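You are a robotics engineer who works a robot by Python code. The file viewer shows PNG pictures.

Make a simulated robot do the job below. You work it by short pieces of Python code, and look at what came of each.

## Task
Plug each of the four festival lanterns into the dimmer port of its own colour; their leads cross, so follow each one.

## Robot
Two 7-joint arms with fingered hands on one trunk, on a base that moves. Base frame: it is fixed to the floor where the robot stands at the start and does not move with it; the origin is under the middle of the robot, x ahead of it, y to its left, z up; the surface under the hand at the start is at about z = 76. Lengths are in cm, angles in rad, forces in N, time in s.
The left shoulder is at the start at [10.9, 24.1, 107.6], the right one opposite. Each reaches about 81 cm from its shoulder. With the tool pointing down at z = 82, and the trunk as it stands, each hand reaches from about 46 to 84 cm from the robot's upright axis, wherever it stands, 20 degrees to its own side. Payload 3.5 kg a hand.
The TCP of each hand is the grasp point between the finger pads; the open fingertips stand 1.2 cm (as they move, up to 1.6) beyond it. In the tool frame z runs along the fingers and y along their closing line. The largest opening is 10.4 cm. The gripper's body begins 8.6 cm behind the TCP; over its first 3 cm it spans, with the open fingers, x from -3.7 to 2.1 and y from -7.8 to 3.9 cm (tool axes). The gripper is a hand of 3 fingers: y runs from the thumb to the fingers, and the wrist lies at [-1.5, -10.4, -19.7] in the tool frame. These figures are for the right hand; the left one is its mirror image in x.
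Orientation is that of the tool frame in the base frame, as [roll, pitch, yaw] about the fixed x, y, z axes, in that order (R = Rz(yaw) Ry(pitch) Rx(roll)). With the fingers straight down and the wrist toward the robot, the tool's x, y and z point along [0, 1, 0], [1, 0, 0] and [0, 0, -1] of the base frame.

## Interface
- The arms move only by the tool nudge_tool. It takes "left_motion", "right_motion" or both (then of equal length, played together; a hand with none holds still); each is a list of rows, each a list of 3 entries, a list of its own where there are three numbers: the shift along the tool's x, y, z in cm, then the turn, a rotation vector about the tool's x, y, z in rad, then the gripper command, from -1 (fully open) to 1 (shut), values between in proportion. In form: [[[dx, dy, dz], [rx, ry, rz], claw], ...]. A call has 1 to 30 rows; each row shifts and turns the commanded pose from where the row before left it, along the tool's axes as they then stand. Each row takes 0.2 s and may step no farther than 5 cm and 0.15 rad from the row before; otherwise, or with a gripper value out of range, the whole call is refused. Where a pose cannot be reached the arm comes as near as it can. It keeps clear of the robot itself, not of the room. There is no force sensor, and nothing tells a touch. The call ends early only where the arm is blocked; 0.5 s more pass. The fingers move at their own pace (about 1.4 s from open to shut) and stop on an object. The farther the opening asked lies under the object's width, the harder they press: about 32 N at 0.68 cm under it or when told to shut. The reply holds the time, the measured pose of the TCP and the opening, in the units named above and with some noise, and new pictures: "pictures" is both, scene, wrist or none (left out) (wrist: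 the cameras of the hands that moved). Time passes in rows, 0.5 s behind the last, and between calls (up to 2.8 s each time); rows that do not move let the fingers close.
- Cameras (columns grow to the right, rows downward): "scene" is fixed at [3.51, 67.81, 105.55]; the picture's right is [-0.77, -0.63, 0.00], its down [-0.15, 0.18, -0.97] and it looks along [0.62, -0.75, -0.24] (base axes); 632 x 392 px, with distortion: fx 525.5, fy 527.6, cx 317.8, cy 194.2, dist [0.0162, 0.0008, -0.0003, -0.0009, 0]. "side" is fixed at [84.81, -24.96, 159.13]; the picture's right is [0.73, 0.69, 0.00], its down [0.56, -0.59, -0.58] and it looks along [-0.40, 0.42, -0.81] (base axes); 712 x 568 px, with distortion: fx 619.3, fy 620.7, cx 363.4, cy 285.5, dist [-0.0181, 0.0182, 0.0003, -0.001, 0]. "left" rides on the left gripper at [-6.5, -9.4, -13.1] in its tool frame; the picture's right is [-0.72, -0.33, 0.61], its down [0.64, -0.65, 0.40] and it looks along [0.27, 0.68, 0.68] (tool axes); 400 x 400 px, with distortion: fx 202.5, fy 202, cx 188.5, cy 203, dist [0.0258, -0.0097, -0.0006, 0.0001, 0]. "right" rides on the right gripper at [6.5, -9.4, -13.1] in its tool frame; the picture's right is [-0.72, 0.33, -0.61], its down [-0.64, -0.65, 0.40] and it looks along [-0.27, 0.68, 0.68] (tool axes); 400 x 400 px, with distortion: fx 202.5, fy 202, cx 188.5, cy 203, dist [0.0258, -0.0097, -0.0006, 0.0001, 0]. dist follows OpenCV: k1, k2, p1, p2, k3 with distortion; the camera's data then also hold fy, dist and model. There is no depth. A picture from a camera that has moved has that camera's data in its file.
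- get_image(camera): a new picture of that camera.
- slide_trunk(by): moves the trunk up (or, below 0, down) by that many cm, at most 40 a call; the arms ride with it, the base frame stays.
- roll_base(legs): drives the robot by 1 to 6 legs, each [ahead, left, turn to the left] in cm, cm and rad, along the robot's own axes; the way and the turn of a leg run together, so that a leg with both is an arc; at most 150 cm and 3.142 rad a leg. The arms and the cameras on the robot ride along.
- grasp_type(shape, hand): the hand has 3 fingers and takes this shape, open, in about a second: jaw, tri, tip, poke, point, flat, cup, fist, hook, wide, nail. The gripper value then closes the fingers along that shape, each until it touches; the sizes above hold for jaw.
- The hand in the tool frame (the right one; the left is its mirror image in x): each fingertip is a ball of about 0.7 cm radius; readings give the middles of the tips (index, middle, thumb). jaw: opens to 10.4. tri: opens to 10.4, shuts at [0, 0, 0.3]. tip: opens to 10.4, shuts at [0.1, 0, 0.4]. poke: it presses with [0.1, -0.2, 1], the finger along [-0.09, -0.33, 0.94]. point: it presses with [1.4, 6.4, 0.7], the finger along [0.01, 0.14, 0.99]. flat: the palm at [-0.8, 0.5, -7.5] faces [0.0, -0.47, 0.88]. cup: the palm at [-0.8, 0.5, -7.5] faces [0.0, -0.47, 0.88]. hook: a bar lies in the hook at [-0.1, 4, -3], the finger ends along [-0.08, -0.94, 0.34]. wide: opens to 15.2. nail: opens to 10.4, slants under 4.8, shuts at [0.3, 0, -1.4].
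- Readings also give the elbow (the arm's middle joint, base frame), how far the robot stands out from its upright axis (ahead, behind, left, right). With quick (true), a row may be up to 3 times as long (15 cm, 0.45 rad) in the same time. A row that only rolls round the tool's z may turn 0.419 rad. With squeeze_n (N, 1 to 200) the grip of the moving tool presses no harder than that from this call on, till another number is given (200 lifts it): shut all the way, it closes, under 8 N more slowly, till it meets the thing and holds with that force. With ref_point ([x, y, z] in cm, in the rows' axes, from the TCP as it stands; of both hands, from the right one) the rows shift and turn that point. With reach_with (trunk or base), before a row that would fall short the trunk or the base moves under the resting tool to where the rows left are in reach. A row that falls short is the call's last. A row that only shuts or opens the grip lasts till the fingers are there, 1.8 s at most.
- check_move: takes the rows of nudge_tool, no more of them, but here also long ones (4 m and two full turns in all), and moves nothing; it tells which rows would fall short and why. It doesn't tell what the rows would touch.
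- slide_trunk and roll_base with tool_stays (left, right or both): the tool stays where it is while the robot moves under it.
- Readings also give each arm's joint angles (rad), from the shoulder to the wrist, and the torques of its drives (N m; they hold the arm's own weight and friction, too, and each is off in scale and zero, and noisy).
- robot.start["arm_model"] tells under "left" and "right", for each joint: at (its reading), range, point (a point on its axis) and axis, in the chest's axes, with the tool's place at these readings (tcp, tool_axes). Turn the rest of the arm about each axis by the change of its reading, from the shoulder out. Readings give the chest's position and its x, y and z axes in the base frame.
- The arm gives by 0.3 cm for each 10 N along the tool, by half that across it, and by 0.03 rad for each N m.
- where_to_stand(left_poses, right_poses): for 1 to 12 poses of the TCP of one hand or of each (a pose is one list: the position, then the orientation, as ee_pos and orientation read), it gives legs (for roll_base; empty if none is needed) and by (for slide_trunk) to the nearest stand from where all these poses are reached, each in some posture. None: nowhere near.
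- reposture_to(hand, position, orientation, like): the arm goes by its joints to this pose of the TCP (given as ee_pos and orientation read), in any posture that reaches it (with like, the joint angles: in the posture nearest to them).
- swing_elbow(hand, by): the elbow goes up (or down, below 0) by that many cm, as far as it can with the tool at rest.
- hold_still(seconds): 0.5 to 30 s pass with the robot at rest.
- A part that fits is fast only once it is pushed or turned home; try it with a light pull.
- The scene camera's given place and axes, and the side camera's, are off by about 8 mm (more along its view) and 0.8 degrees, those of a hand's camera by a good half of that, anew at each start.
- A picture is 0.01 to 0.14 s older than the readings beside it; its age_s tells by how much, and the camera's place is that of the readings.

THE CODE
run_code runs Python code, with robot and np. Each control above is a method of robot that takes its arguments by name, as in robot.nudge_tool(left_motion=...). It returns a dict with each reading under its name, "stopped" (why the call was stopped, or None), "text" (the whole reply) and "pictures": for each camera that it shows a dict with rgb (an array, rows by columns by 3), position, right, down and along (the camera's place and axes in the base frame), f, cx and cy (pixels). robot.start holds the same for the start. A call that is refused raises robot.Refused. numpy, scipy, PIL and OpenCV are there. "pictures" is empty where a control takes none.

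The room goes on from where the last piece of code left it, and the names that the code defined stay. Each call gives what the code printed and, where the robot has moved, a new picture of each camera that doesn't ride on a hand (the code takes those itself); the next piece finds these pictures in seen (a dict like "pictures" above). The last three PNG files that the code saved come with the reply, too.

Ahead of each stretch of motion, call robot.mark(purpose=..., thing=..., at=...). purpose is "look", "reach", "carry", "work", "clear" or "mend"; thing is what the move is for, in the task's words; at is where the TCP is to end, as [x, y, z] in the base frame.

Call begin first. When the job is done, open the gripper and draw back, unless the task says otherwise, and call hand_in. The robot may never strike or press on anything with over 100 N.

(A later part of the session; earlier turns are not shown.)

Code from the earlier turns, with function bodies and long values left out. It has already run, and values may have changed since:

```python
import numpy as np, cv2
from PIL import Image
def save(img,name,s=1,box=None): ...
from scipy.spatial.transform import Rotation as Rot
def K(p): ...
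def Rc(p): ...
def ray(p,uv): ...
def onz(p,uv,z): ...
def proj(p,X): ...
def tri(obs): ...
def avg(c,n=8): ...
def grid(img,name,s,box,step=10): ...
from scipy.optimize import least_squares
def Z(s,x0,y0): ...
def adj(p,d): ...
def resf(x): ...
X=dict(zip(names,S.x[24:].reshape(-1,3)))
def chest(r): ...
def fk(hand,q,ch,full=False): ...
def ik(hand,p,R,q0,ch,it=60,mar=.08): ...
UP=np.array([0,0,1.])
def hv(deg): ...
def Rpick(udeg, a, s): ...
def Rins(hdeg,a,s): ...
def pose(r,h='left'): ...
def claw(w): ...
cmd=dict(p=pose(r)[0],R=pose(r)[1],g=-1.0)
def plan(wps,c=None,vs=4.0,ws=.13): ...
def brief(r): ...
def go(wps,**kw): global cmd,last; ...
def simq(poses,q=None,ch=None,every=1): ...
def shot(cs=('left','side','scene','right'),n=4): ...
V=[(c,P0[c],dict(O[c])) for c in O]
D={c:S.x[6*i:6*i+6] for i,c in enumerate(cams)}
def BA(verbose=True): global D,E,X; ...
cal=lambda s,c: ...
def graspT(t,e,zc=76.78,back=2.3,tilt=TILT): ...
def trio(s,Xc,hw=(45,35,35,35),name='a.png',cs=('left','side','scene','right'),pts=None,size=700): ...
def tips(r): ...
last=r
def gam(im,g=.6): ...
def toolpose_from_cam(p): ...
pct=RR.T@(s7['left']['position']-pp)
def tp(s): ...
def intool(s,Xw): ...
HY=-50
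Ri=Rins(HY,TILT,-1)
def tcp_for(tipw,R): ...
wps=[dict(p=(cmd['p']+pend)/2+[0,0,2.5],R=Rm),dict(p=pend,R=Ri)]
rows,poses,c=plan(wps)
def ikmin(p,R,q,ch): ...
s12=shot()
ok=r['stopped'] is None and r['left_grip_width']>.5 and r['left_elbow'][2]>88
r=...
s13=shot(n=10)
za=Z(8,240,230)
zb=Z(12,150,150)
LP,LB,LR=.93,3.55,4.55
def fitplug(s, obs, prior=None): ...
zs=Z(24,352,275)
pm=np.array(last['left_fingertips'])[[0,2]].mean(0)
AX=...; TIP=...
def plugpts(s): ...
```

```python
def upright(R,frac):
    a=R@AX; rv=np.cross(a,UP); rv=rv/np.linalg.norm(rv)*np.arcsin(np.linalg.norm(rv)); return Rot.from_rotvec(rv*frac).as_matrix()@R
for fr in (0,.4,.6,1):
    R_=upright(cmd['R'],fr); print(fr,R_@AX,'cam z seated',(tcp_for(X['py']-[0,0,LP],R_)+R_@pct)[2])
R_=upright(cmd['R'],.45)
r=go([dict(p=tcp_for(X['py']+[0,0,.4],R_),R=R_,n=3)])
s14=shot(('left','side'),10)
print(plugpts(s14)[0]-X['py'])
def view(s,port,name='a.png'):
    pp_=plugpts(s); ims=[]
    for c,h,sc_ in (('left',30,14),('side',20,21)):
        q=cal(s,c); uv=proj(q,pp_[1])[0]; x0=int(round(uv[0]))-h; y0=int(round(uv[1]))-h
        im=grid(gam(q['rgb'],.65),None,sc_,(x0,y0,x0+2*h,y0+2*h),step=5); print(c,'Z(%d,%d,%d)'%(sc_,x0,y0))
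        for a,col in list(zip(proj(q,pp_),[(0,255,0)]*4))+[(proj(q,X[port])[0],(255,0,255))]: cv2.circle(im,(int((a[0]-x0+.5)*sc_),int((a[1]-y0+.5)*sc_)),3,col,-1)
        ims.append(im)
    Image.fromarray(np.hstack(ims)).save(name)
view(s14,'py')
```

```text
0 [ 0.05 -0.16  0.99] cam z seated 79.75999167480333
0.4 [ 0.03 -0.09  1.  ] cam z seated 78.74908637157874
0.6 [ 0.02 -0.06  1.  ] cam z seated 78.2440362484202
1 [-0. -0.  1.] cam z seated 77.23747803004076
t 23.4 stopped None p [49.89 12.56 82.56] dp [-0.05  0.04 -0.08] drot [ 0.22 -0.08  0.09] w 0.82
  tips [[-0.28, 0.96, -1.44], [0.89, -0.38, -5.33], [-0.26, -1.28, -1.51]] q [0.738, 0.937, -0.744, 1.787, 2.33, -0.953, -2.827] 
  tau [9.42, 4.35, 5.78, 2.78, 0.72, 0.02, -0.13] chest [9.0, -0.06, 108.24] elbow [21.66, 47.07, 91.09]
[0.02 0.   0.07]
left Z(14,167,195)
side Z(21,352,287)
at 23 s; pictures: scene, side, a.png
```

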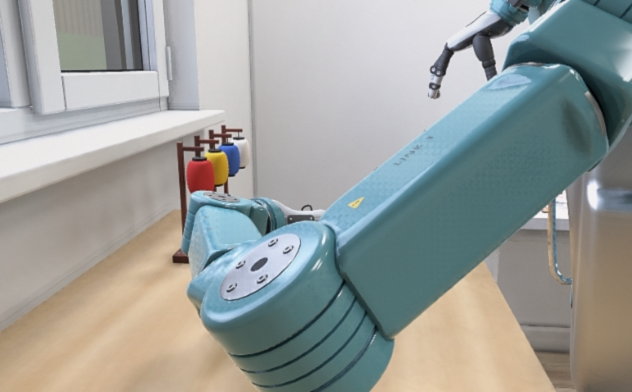

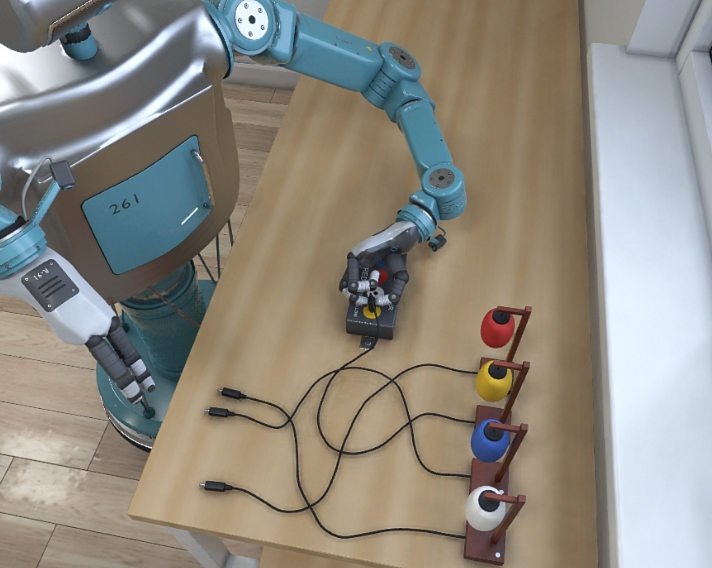

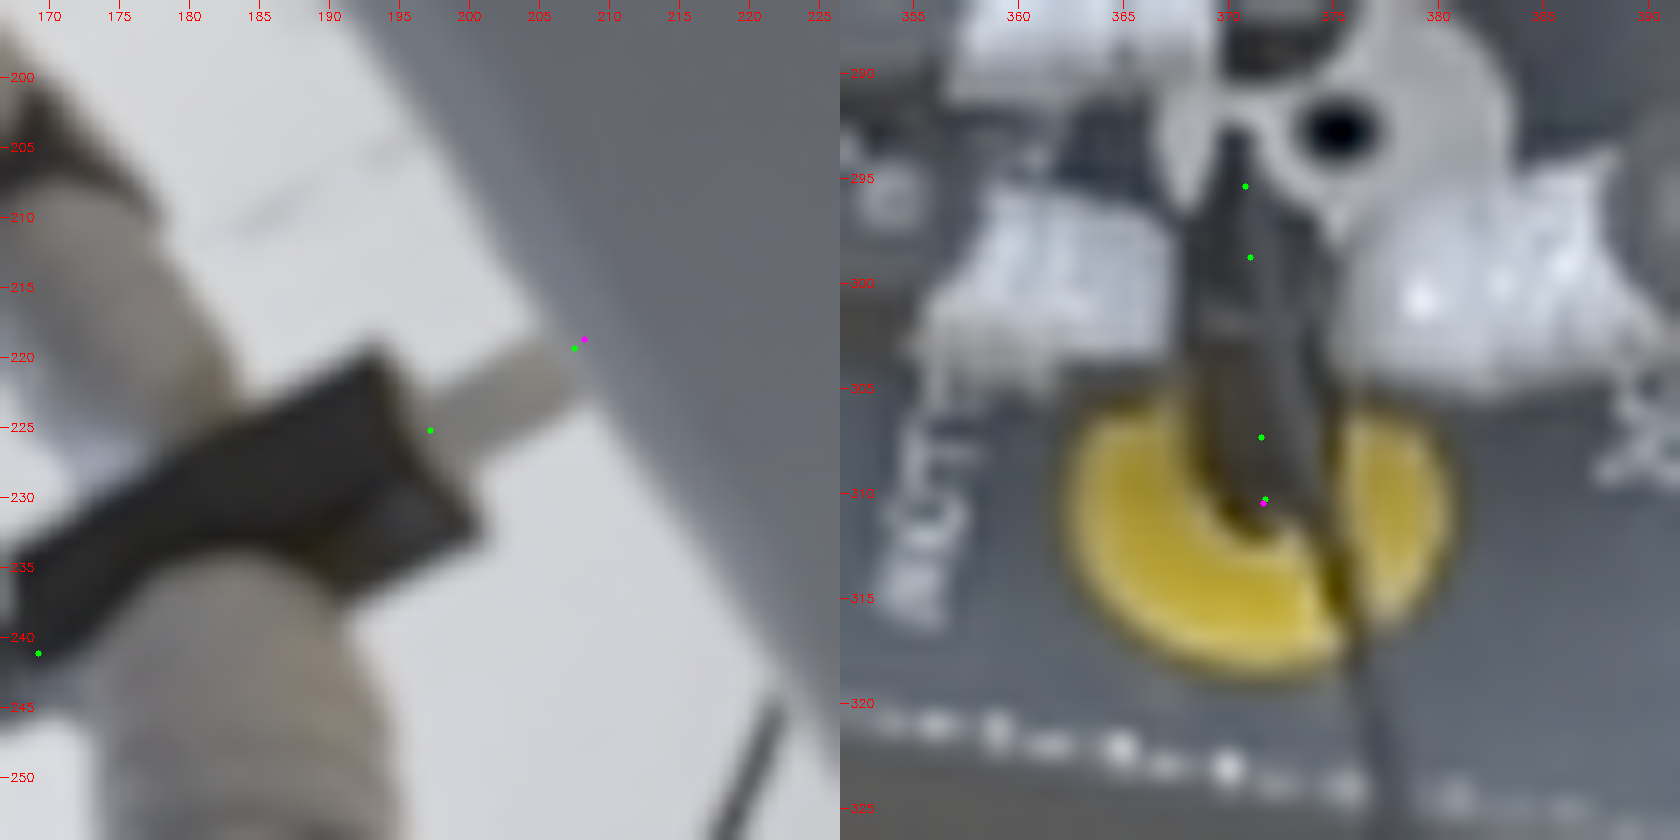

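```python
print('cam-derived minus reading',tp(s14)[0]-pose(last)[0])
robot.mark(purpose='work',thing="yellow lantern's plug",at=[float(v) for v in cmd['p']+[-.07,.2,-1.05]])
p=cmd['p']
r=go([dict(p=p+[-.02,.05,-.35]),dict(p=p+[-.07,.18,-1.0],n=2)])
s15=shot(('left','side'),8)
print(plugpts(s15)[0]-X['py'],'cam-derived minus reading',tp(s15)[0]-pose(last)[0])
view(s15,'py')
```

```text
cam-derived minus reading [ 0.07 -0.03 -0.25]
t 24.4 stopped None p [49.87 12.8  81.64] dp [ 0.   0.1 -0. ] drot [ 0.32 -0.1   0.14] w 0.71
  tips [[-0.29, 1.04, -1.33], [0.89, -0.38, -5.33], [-0.08, -1.25, -1.67]] q [0.665, 0.888, -0.651, 1.763, 2.264, -1.005, -2.81] 
  tau [8.21, 5.08, 4.61, 2.22, 0.3, -0.07, -0.03] chest [8.97, -0.08, 108.29] elbow [21.28, 46.69, 89.71]
[ 0.02  0.2  -0.97] cam-derived minus reading [ 0.09 -0.08 -0.38]
left Z(14,167,195)
side Z(21,352,290)
at 24 s; pictures: scene, side, a.png
```

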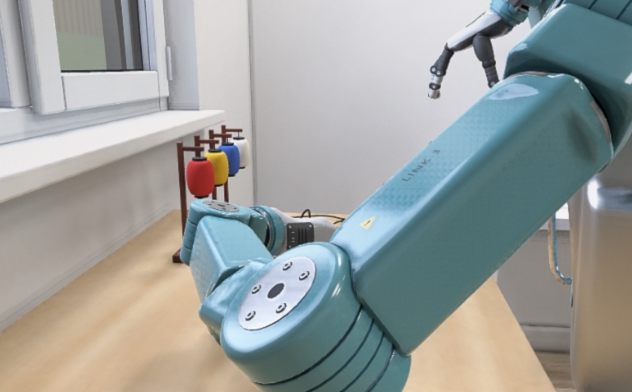

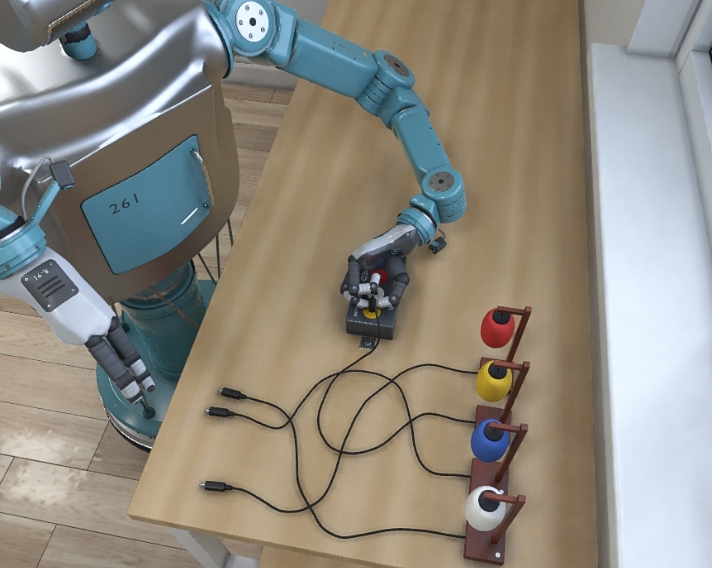

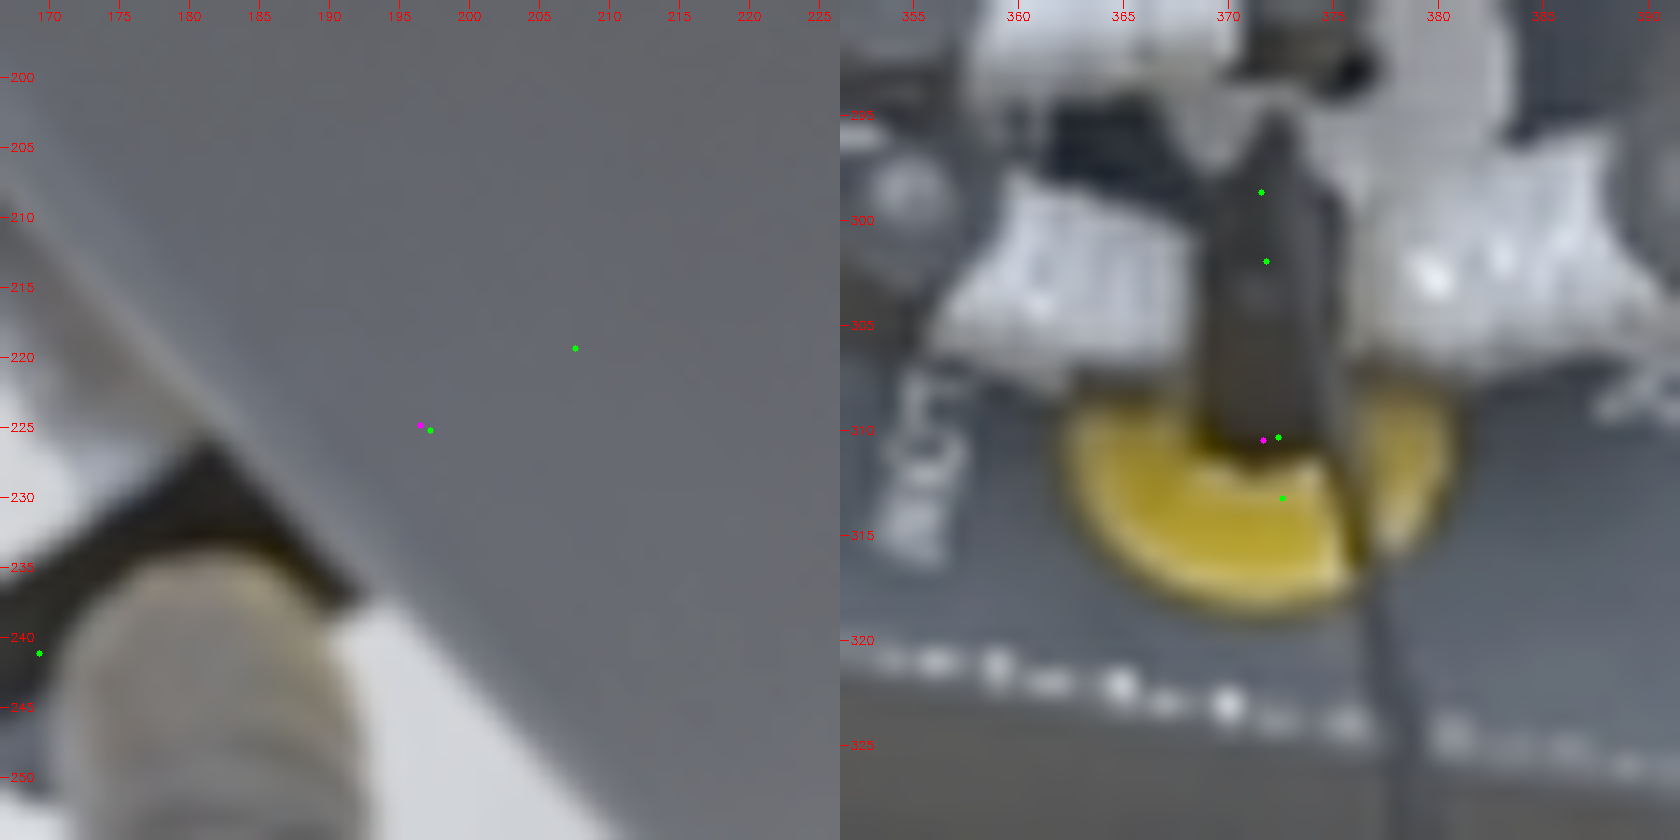

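```python
for i in range(4):
    p_=robot.get_image(camera='left')['pictures']['left']; print(p_['position'],p_['along'])
print(pose(last)[0]+pose(last)[1]@pct)
a=grid(gam(s14['left']['rgb'],.6),None,9,(130,190,220,280)); b=grid(gam(s15['left']['rgb'],.6),None,9,(130,190,220,280))
Image.fromarray(np.hstack([a,b])).save('a.png')
pr_=avg('right',4); ps_=avg('scene',4)
save(s15['left']['rgb'],'b.png',2.5)
grid(gam(ps_['rgb'],.7),'c.png',10,(260,190,370,270))
```

```text
[47.8  29.78 78.65] [-0.05 -0.99  0.08]
[47.8  29.78 78.65] [-0.05 -0.99  0.08]
[47.8  29.78 78.65] [-0.05 -0.99  0.08]
[47.8  29.78 78.65] [-0.05 -0.99  0.08]
[47.71 29.86 79.04]
at 24 s; pictures: a.png, b.png, c.png
```

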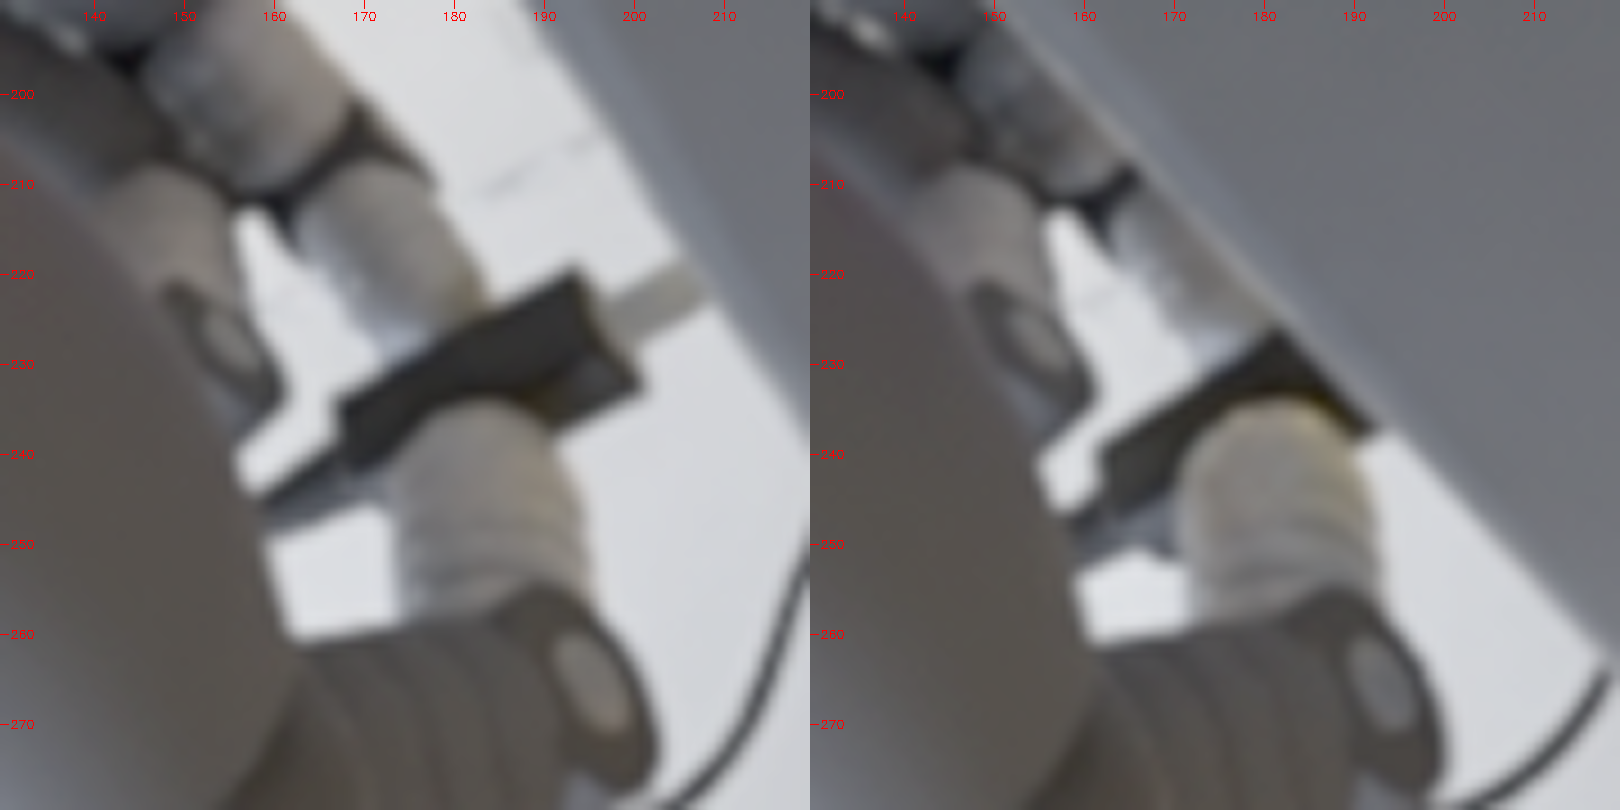

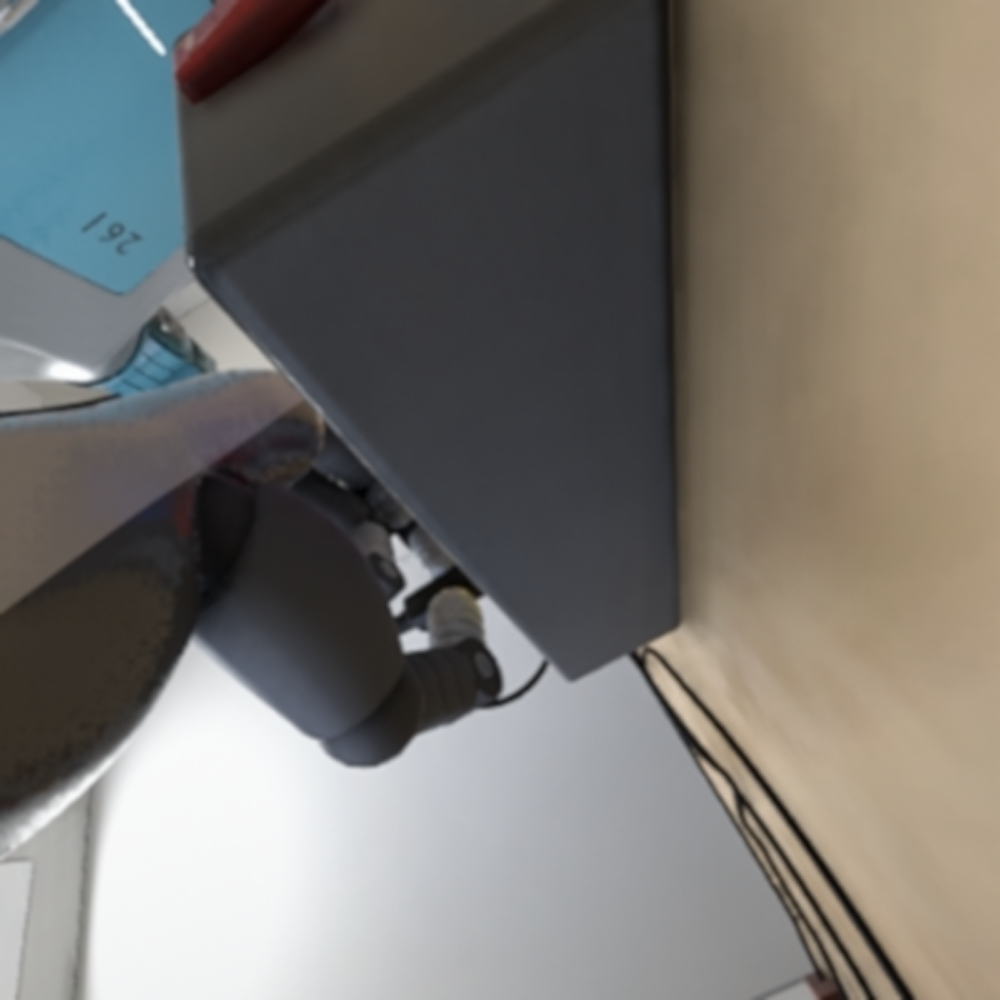

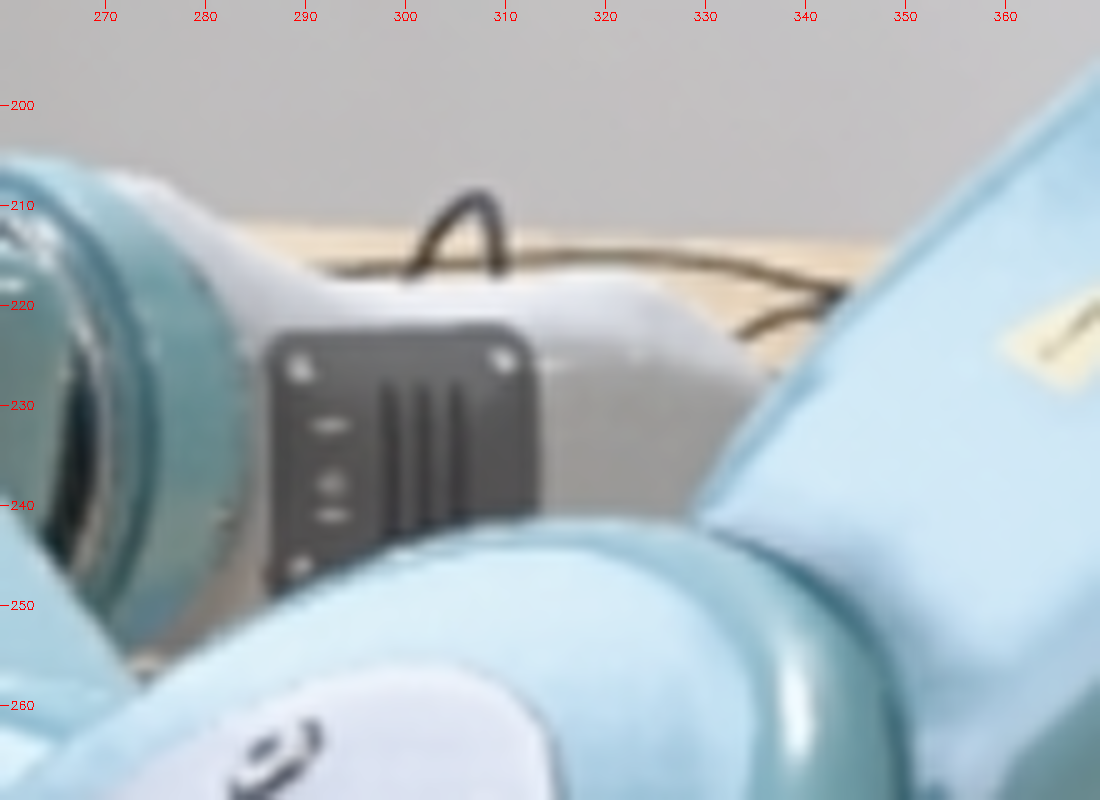

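```python
def vert(s,port,name='a.png',hs=(0,.5,1,1.5,2,2.62,3,3.62,4.2),h=(34,20)):
    pp_=np.array([X[port]+[0,0,z] for z in hs]); ims=[]
    for c,hh,sc_ in (('left',h[0],840//(2*h[0])),('side',h[1],840//(2*h[1]))):
        q=cal(s,c); uv=proj(q,X[port]+[0,0,1.7])[0]; x0=int(round(uv[0]))-hh; y0=int(round(uv[1]))-hh
        im=grid(gam(q['rgb'],.65),None,sc_,(x0,y0,x0+2*hh,y0+2*hh),step=5); print(c,'Z(%d,%d,%d)'%(sc_,x0,y0))
        for a,z in zip(proj(q,pp_),hs):
            c_=(int((a[0]-x0+.5)*sc_),int((a[1]-y0+.5)*sc_)); cv2.circle(im,c_,3,(0,255,0) if z not in(2.62,3.62) else (255,0,255),-1)
        o=np.zeros((840,840,3),np.uint8); o[:im.shape[0],:im.shape[1]]=im; ims.append(o)
    Image.fromarray(np.hstack(ims)).save(name)
vert(s15,'py')
```

```text
left Z(12,144,201)
side Z(21,352,284)
at 24 s; pictures: a.png
```

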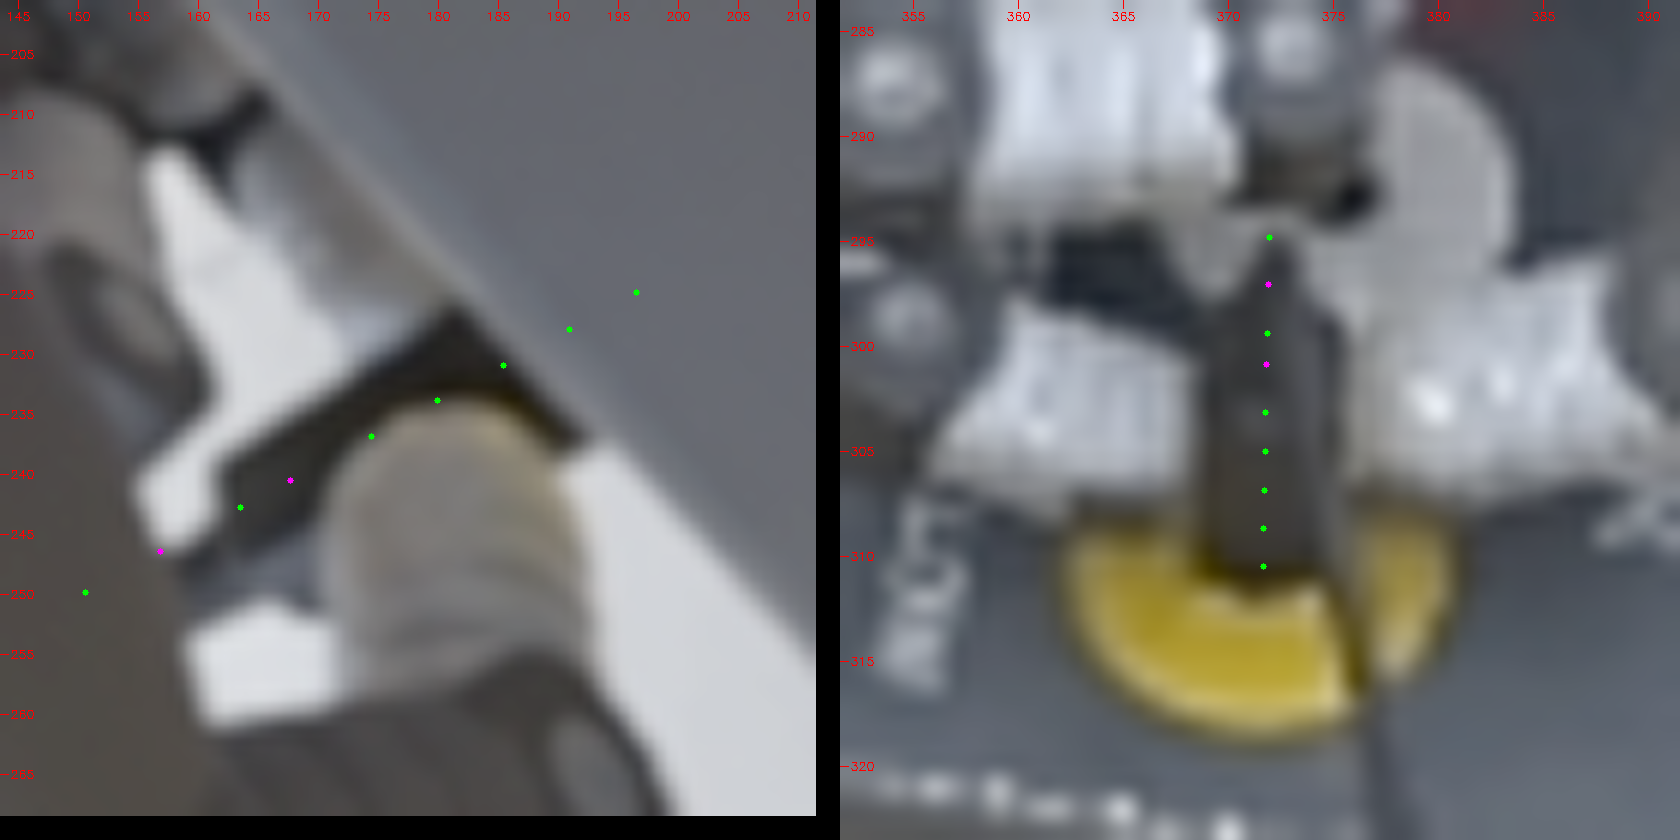

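```python
p=cmd['p']
r=go([dict(p=p+[-.15,.1,.03],n=2),dict(p=p+[-.15,.1,-.5],n=3)],squeeze_n=14)
s16=shot(('left','side'),8)
print('cam-derived',tp(s16)[0],'minus reading',tp(s16)[0]-pose(last)[0])
vert(s16,'py')
```

```text
t 25.8 stopped None p [49.72 12.86 81.2 ] dp [0.   0.06 0.06] drot [ 0.13 -0.15  0.15] w 0.5
  tips [[-0.37, 0.88, -1.32], [0.97, -0.22, -5.82], [-0.12, -1.16, -1.61]] q [0.653, 0.887, -0.648, 1.761, 2.264, -1.005, -2.822] 
  tau [5.35, 4.95, 2.73, 0.21, -0.56, -0.3, 0.1] chest [8.86, -0.07, 108.15] elbow [20.97, 46.07, 89.91]
cam-derived [49.73 12.81 80.94] minus reading [ 0.01 -0.05 -0.26]
left Z(12,142,205)
side Z(21,352,284)
at 26 s; pictures: scene, side, a.png
```

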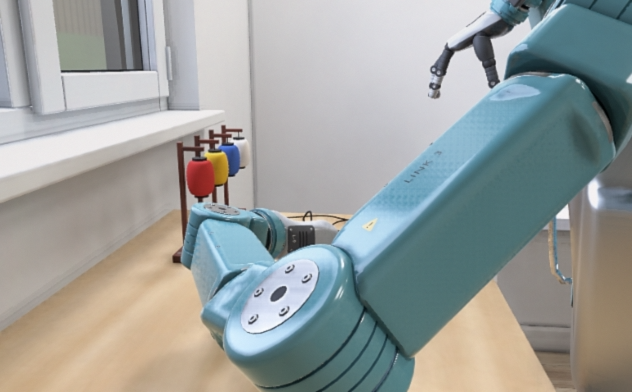

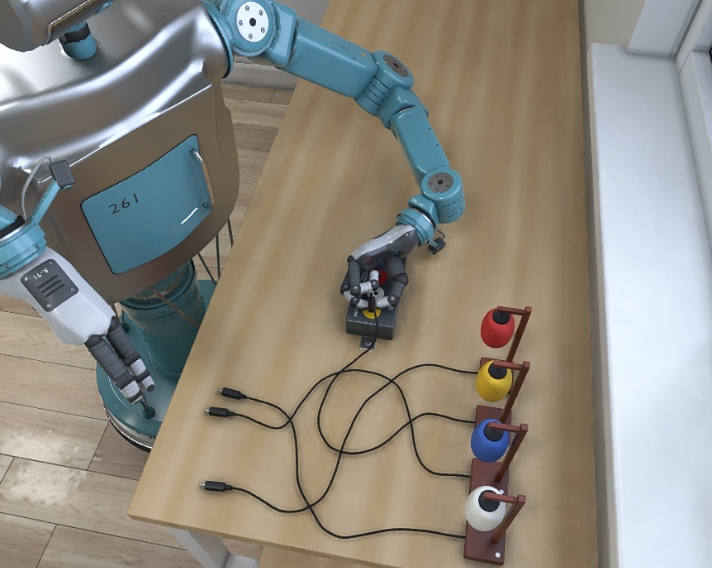

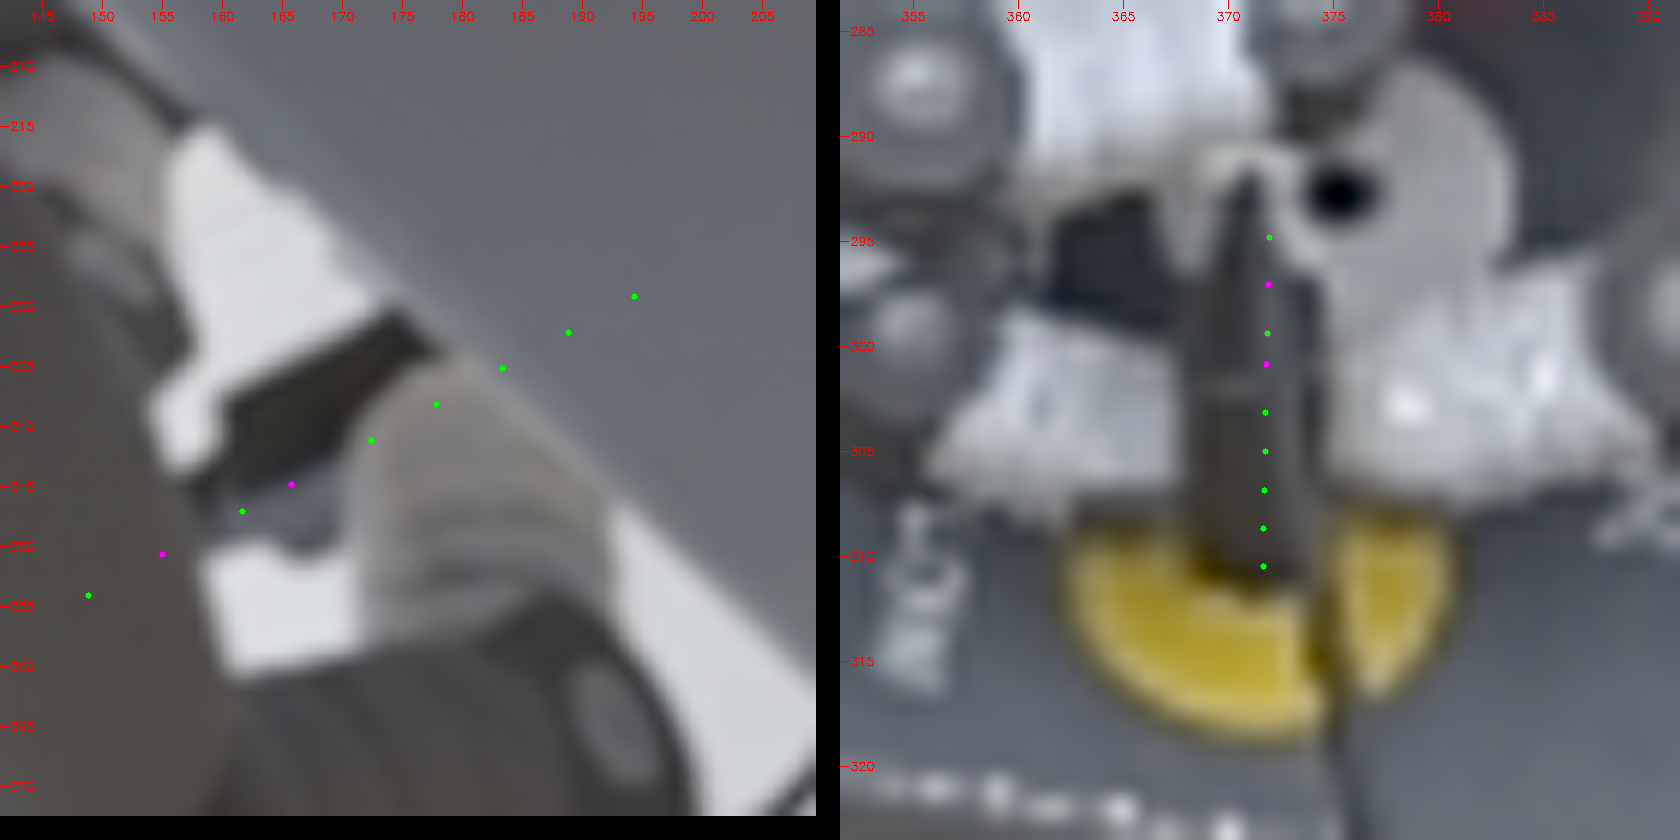

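```python
def wrench(r,tau0,pt_tool=np.array([-.3,-.15,-1.45])):
    p,R,pts,axs=fk('left',r['left_joint angles'],chest(r),True)
    dt=np.array(r['left_joint torques'])-tau0
    for nm,pt in (('pinch',pt_tool),('camera',pct),('thumb base',np.array([-1.5,-4.5,-8])),('knuckle',np.array([-1,3.5,-7]))):
        J=np.cross(axs,(p+R@pt-pts)/100); W=np.array([1,1,1,1.3,2.5,2.5,3])
        F,res,_,_=np.linalg.lstsq(J*W[:,None],-dt*W,rcond=None); print(nm,'F on hand',F,'res',dt+J@F)
tau14=np.array([9.42, 4.35, 5.78, 2.78, 0.72, 0.02, -0.13])
wrench(last,tau14)
grid(gam(s16['side']['rgb'],.7),'a.png',9,(330,190,470,345))
save(gam(s16['left']['rgb'],.7),'b.png',2.5)
```

```text
pinch F on hand [0.09 0.26 9.75] res [-0.34 -0.2   0.13 -0.3   0.2  -0.    0.  ]
camera F on hand [-0.22 -3.44 11.88] res [ 0.22 -0.18 -0.37  0.51 -0.7  -0.25  0.07]
thumb base F on hand [ 0.28 -1.27 11.25] res [ 0.17 -0.1   0.11  0.08 -0.2  -0.09  0.03]
knuckle F on hand [ 1.37 -0.44  9.53] res [-0.7  -0.23 -0.24 -0.82  0.33  0.09  0.57]
at 26 s; pictures: a.png, b.png
```

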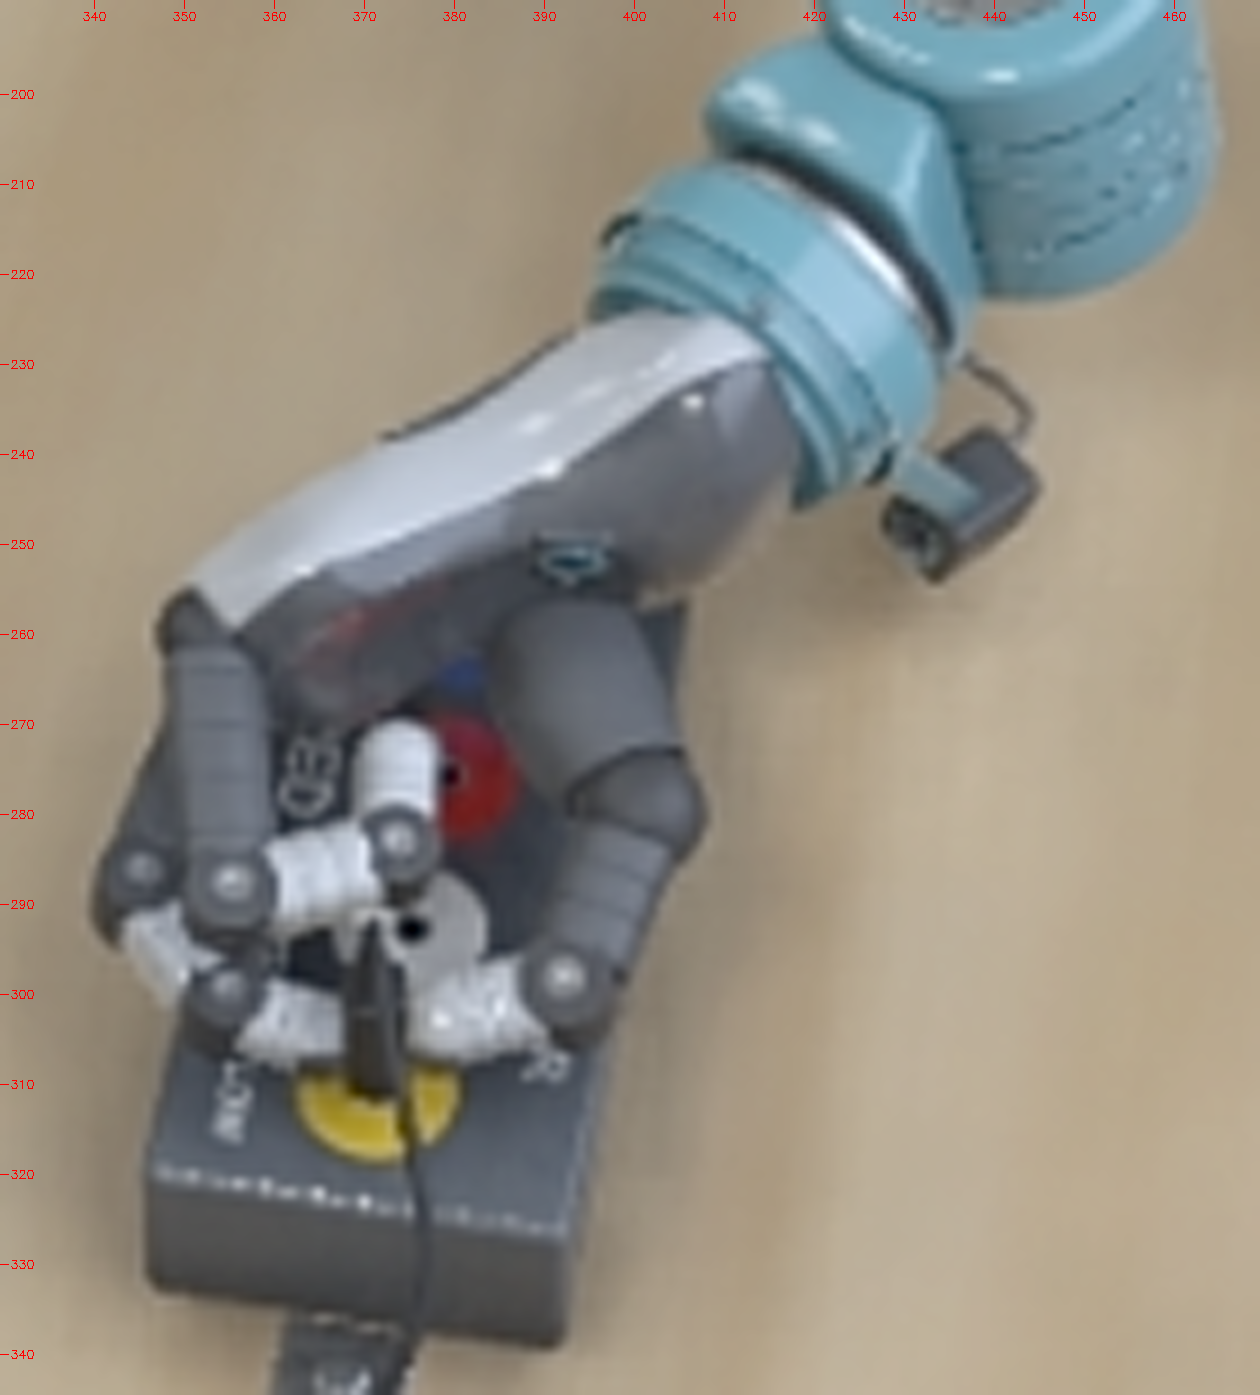

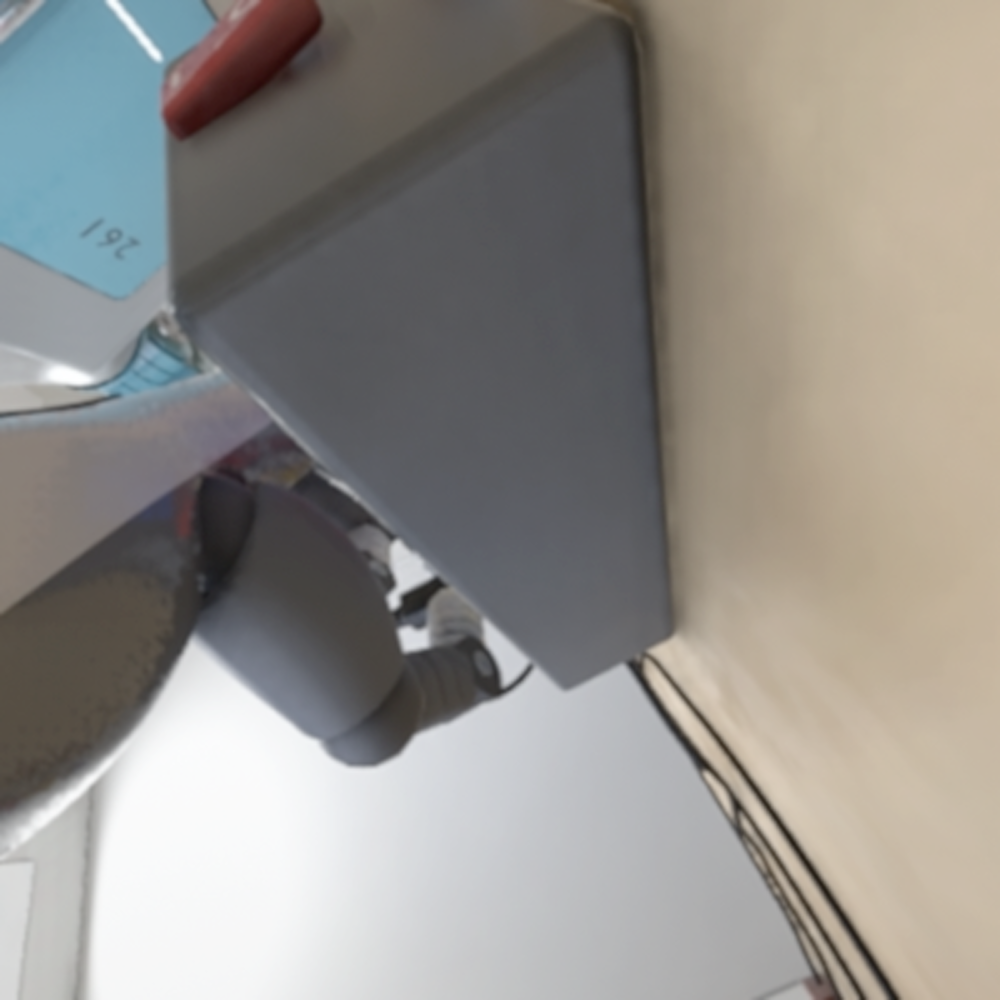

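```python
rd={'s1':(44.48,4.59,92.86),'s2':(41.88,-5.86,81.68),'s3':(41.73,-6.19,77.24),'s4':(41.72,-6.11,76.96),'s5':(41.73,-6,80.95),'s6':(41.07,-7.45,79.93),'s7':(41.63,-4.58,79.39),'s8':(39.5,-1.97,76.02),'s9':(38.83,-5.22,75.35),'s10':(38.85,-5.26,75.33),'s11':(38.81,-5.17,79.13),'s12':(47.29,7.95,84.37),'s13':(49.81,12.42,84.51),'s14':(49.89,12.56,82.56),'s15':(49.87,12.8,81.64),'s16':(49.72,12.86,81.2)}
for k,v in rd.items():
    s=globals()[k]; p_,R_=tp(s); print(k,'world',p_-v,'cam in tool',R_.T@(s['left']['position']-v))
print(np.degrees(Rot.from_matrix(tp(s16)[1]@pose(last)[1].T).as_rotvec()))
```

```text
s1 world [ 0.02 -0.12 -0.09] cam in tool [ -6.38  -9.31 -13.08]
s2 world [-0.12 -0.13  0.02] cam in tool [ -6.48  -9.37 -13.1 ]
s3 world [-0.09  0.   -0.12] cam in tool [ -6.3   -9.45 -13.07]
s4 world [-0.14 -0.14  0.09] cam in tool [ -6.54  -9.38 -13.15]
s5 world [-0.06 -0.12 -0.09] cam in tool [ -6.36  -9.35 -13.05]
s6 world [-0.04 -0.24  0.09] cam in tool [ -6.51  -9.2  -13.22]
s7 world [ 0. -0. -0.] cam in tool [ -6.33  -9.4  -13.2 ]
s8 world [-0.08 -0.11 -0.07] cam in tool [ -6.42  -9.34 -13.09]
s9 world [-0.08 -0.11  0.08] cam in tool [ -6.47  -9.34 -13.23]
s10 world [-0.05 -0.1   0.08] cam in tool [ -6.44  -9.33 -13.24]
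s11 world [-0.15 -0.04 -0.14] cam in tool [ -6.42  -9.43 -13.02]
s12 world [-0.06  0.07 -0.16] cam in tool [ -6.5   -9.46 -13.17]
s13 world [-0.01 -0.01 -0.04] cam in tool [ -6.37  -9.39 -13.18]
s14 world [ 0.07 -0.03 -0.25] cam in tool [ -6.55  -9.43 -13.07]
s15 world [ 0.09 -0.08 -0.38] cam in tool [ -6.66  -9.42 -12.99]
s16 world [ 0.01 -0.05 -0.26] cam in tool [ -6.57  -9.38 -13.09]
[ 0.06 -0.19 -0.07]
at 26 s; pictures: none, as the robot has not moved
```

```python
pct=np.array([-6.46,-9.37,-13.12])
PIN=np.array([-.28,-.14,-1.46])
Rr=Rins(HY,24,-1); pr2=X['py']+[0,0,2.25]-Rr@PIN
robot.mark(purpose='work',thing="yellow lantern's plug",at=[float(v) for v in pr2])
r=go([dict(p=cmd['p']+[0,0,.12],g=claw(2.0),gnow=True,n=2),dict(p=pr2,R=Rr,n=3)])
s17=shot(('left','side'),8)
print('cam-derived',tp(s17)[0],'minus reading',tp(s17)[0]-pose(last)[0])
vert(s17,'py')
```

```text
t 28.0 stopped None p [50.   12.83 81.84] dp [ 0.02  0.11 -0.17] drot [ 0.06  0.01 -0.34] w 2.0
  tips [[-0.22, 1.81, -1.31], [0.89, -0.4, -4.7], [-0.25, -1.85, -1.51]] q [0.775, 0.918, -0.723, 1.806, 2.155, -1.009, -2.602] 
  tau [9.64, 5.42, 6.1, 2.11, 0.87, -0.05, -0.08] chest [8.84, 0.06, 108.07] elbow [22.68, 46.91, 91.79]
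cam-derived [49.95 12.83 81.84] minus reading [-0.05  0.   -0.  ]
left Z(12,151,197)
side Z(21,352,284)
at 28 s; pictures: scene, side, a.png
```

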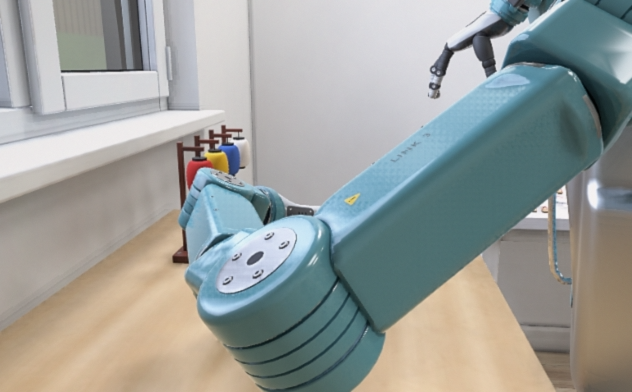

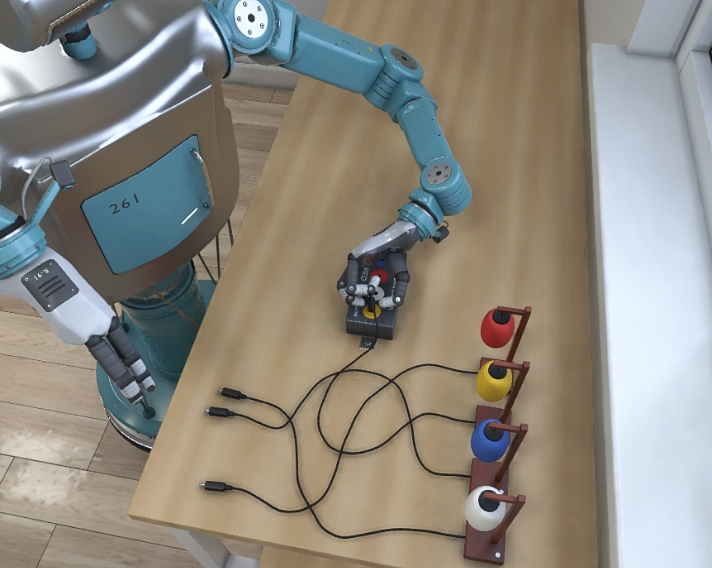

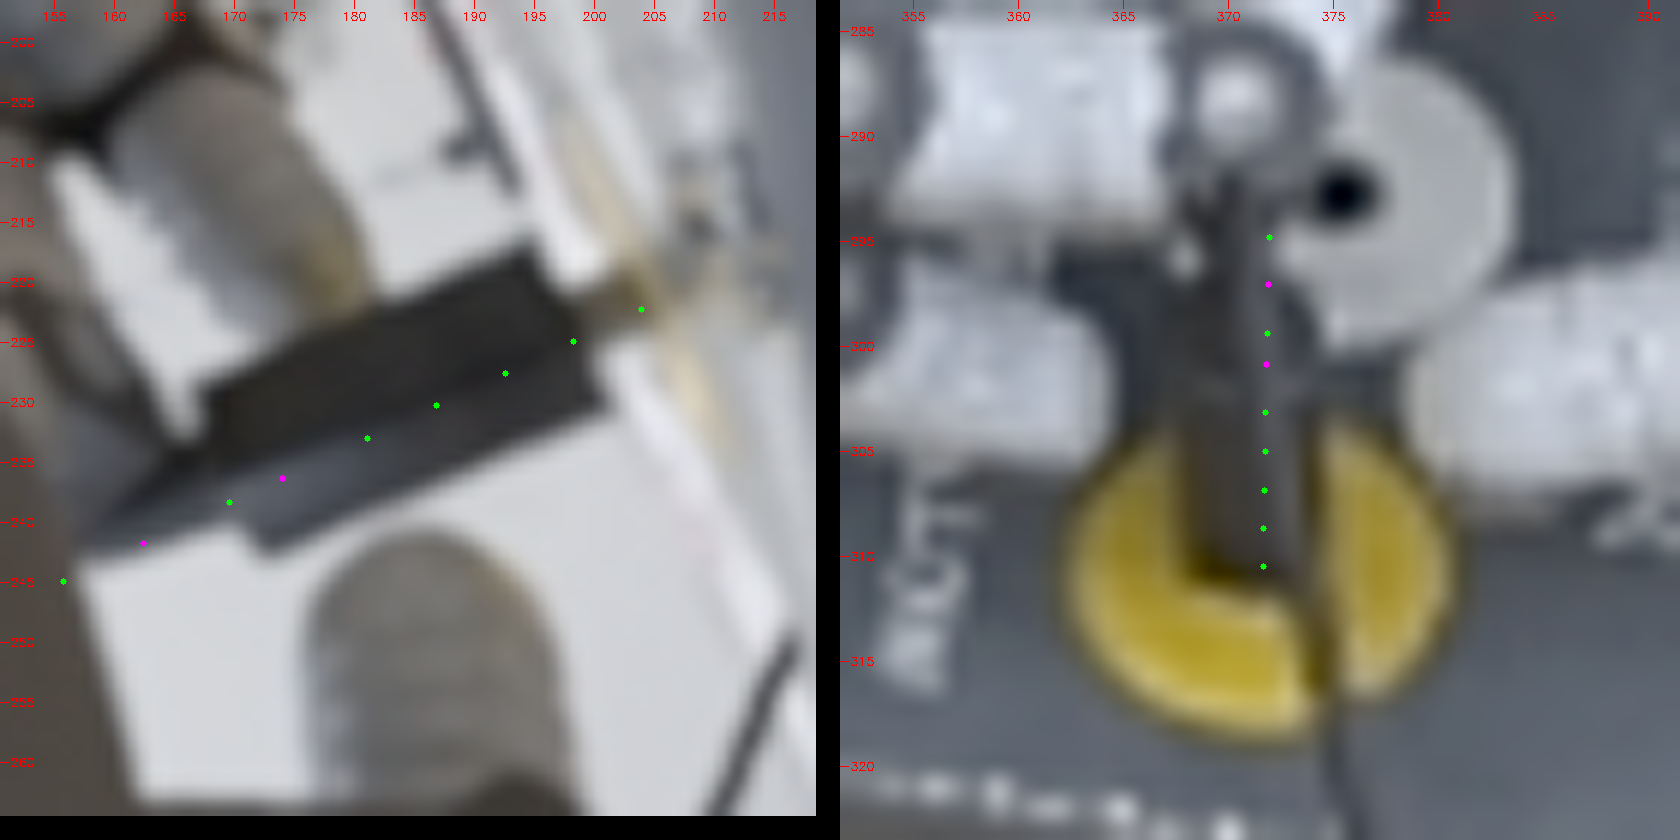

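```python
r=go([dict(p=cmd['p']+[0,-.1,.35])])
r=go([dict(g=1.0,n=3)],squeeze_n=18)
s18=shot(('left','side'),6); vert(s18,'py'); tau18=np.array(r['left_joint torques'])
if r['left_grip_width']>.3:
    r=go([dict(p=cmd['p']+[0,0,-.7],n=3)])
    s19=shot(('left','side'),6); vert(s19,'py','b.png'); wrench(r,tau14)
```

```text
t 28.7 stopped None p [49.95 12.71 82.29] dp [-0.03  0.09 -0.07] drot [ 0.04 -0.14 -0.36] w 2.0
  tips [[-0.22, 1.81, -1.31], [0.89, -0.4, -4.7], [-0.25, -1.85, -1.51]] q [0.78, 0.92, -0.721, 1.815, 2.154, -1.007, -2.59] 
  tau [10.05, 4.63, 5.42, 2.45, 0.8, -0.02, -0.07] chest [8.84, 0.06, 108.07] elbow [22.86, 46.87, 91.84]
t 30.5 stopped None p [49.92 12.72 82.31] dp [-0.06  0.1  -0.05] drot [-0.02 -0.07 -0.34] w 0.71
  tips [[-0.41, 1.05, -1.37], [0.95, -0.41, -5.52], [-0.36, -1.12, -1.6]] q [0.78, 0.92, -0.721, 1.815, 2.154, -1.007, -2.59] 
  tau [9.2, 5.18, 5.27, 2.26, 0.55, 0.15, -0.12] chest [8.82, 0.06, 108.08] elbow [22.86, 46.87, 91.84]
left Z(12,155,196)
side Z(21,352,284)
t 31.4 stopped None p [49.95 12.61 82.05] dp [-0.03 -0.01  0.39] drot [-0.01 -0.18 -0.13] w 0.71
  tips [[-0.3, 0.99, -1.38], [0.86, -0.3, -5.84], [-0.14, -1.06, -1.59]] q [0.773, 0.915, -0.719, 1.808, 2.152, -1.007, -2.599] 
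  tau [5.64, 5.33, 2.41, -0.4, -1.06, -0.49, 0.06] chest [8.78, 0.06, 108.22] elbow [22.7, 46.96, 91.59]
left Z(12,152,197)
side Z(21,352,284)
pinch F on hand [-1.62 -0.38 11.64] res [ 0.27 -0.29  0.06 -0.24 -0.02 -0.14 -0.02]
camera F on hand [-2.16 -5.59 13.42] res [ 0.61 -0.58 -0.7   0.54 -0.96 -0.38  0.24]
thumb base F on hand [-1.94 -2.42 13.14] res [ 0.68 -0.27 -0.06  0.19 -0.46 -0.27  0.07]
knuckle F on hand [-0.14 -1.35 11.44] res [-0.14 -0.36 -0.33 -0.85  0.16 -0.06  0.64]
at 31 s; pictures: scene, side, a.png, b.png
```

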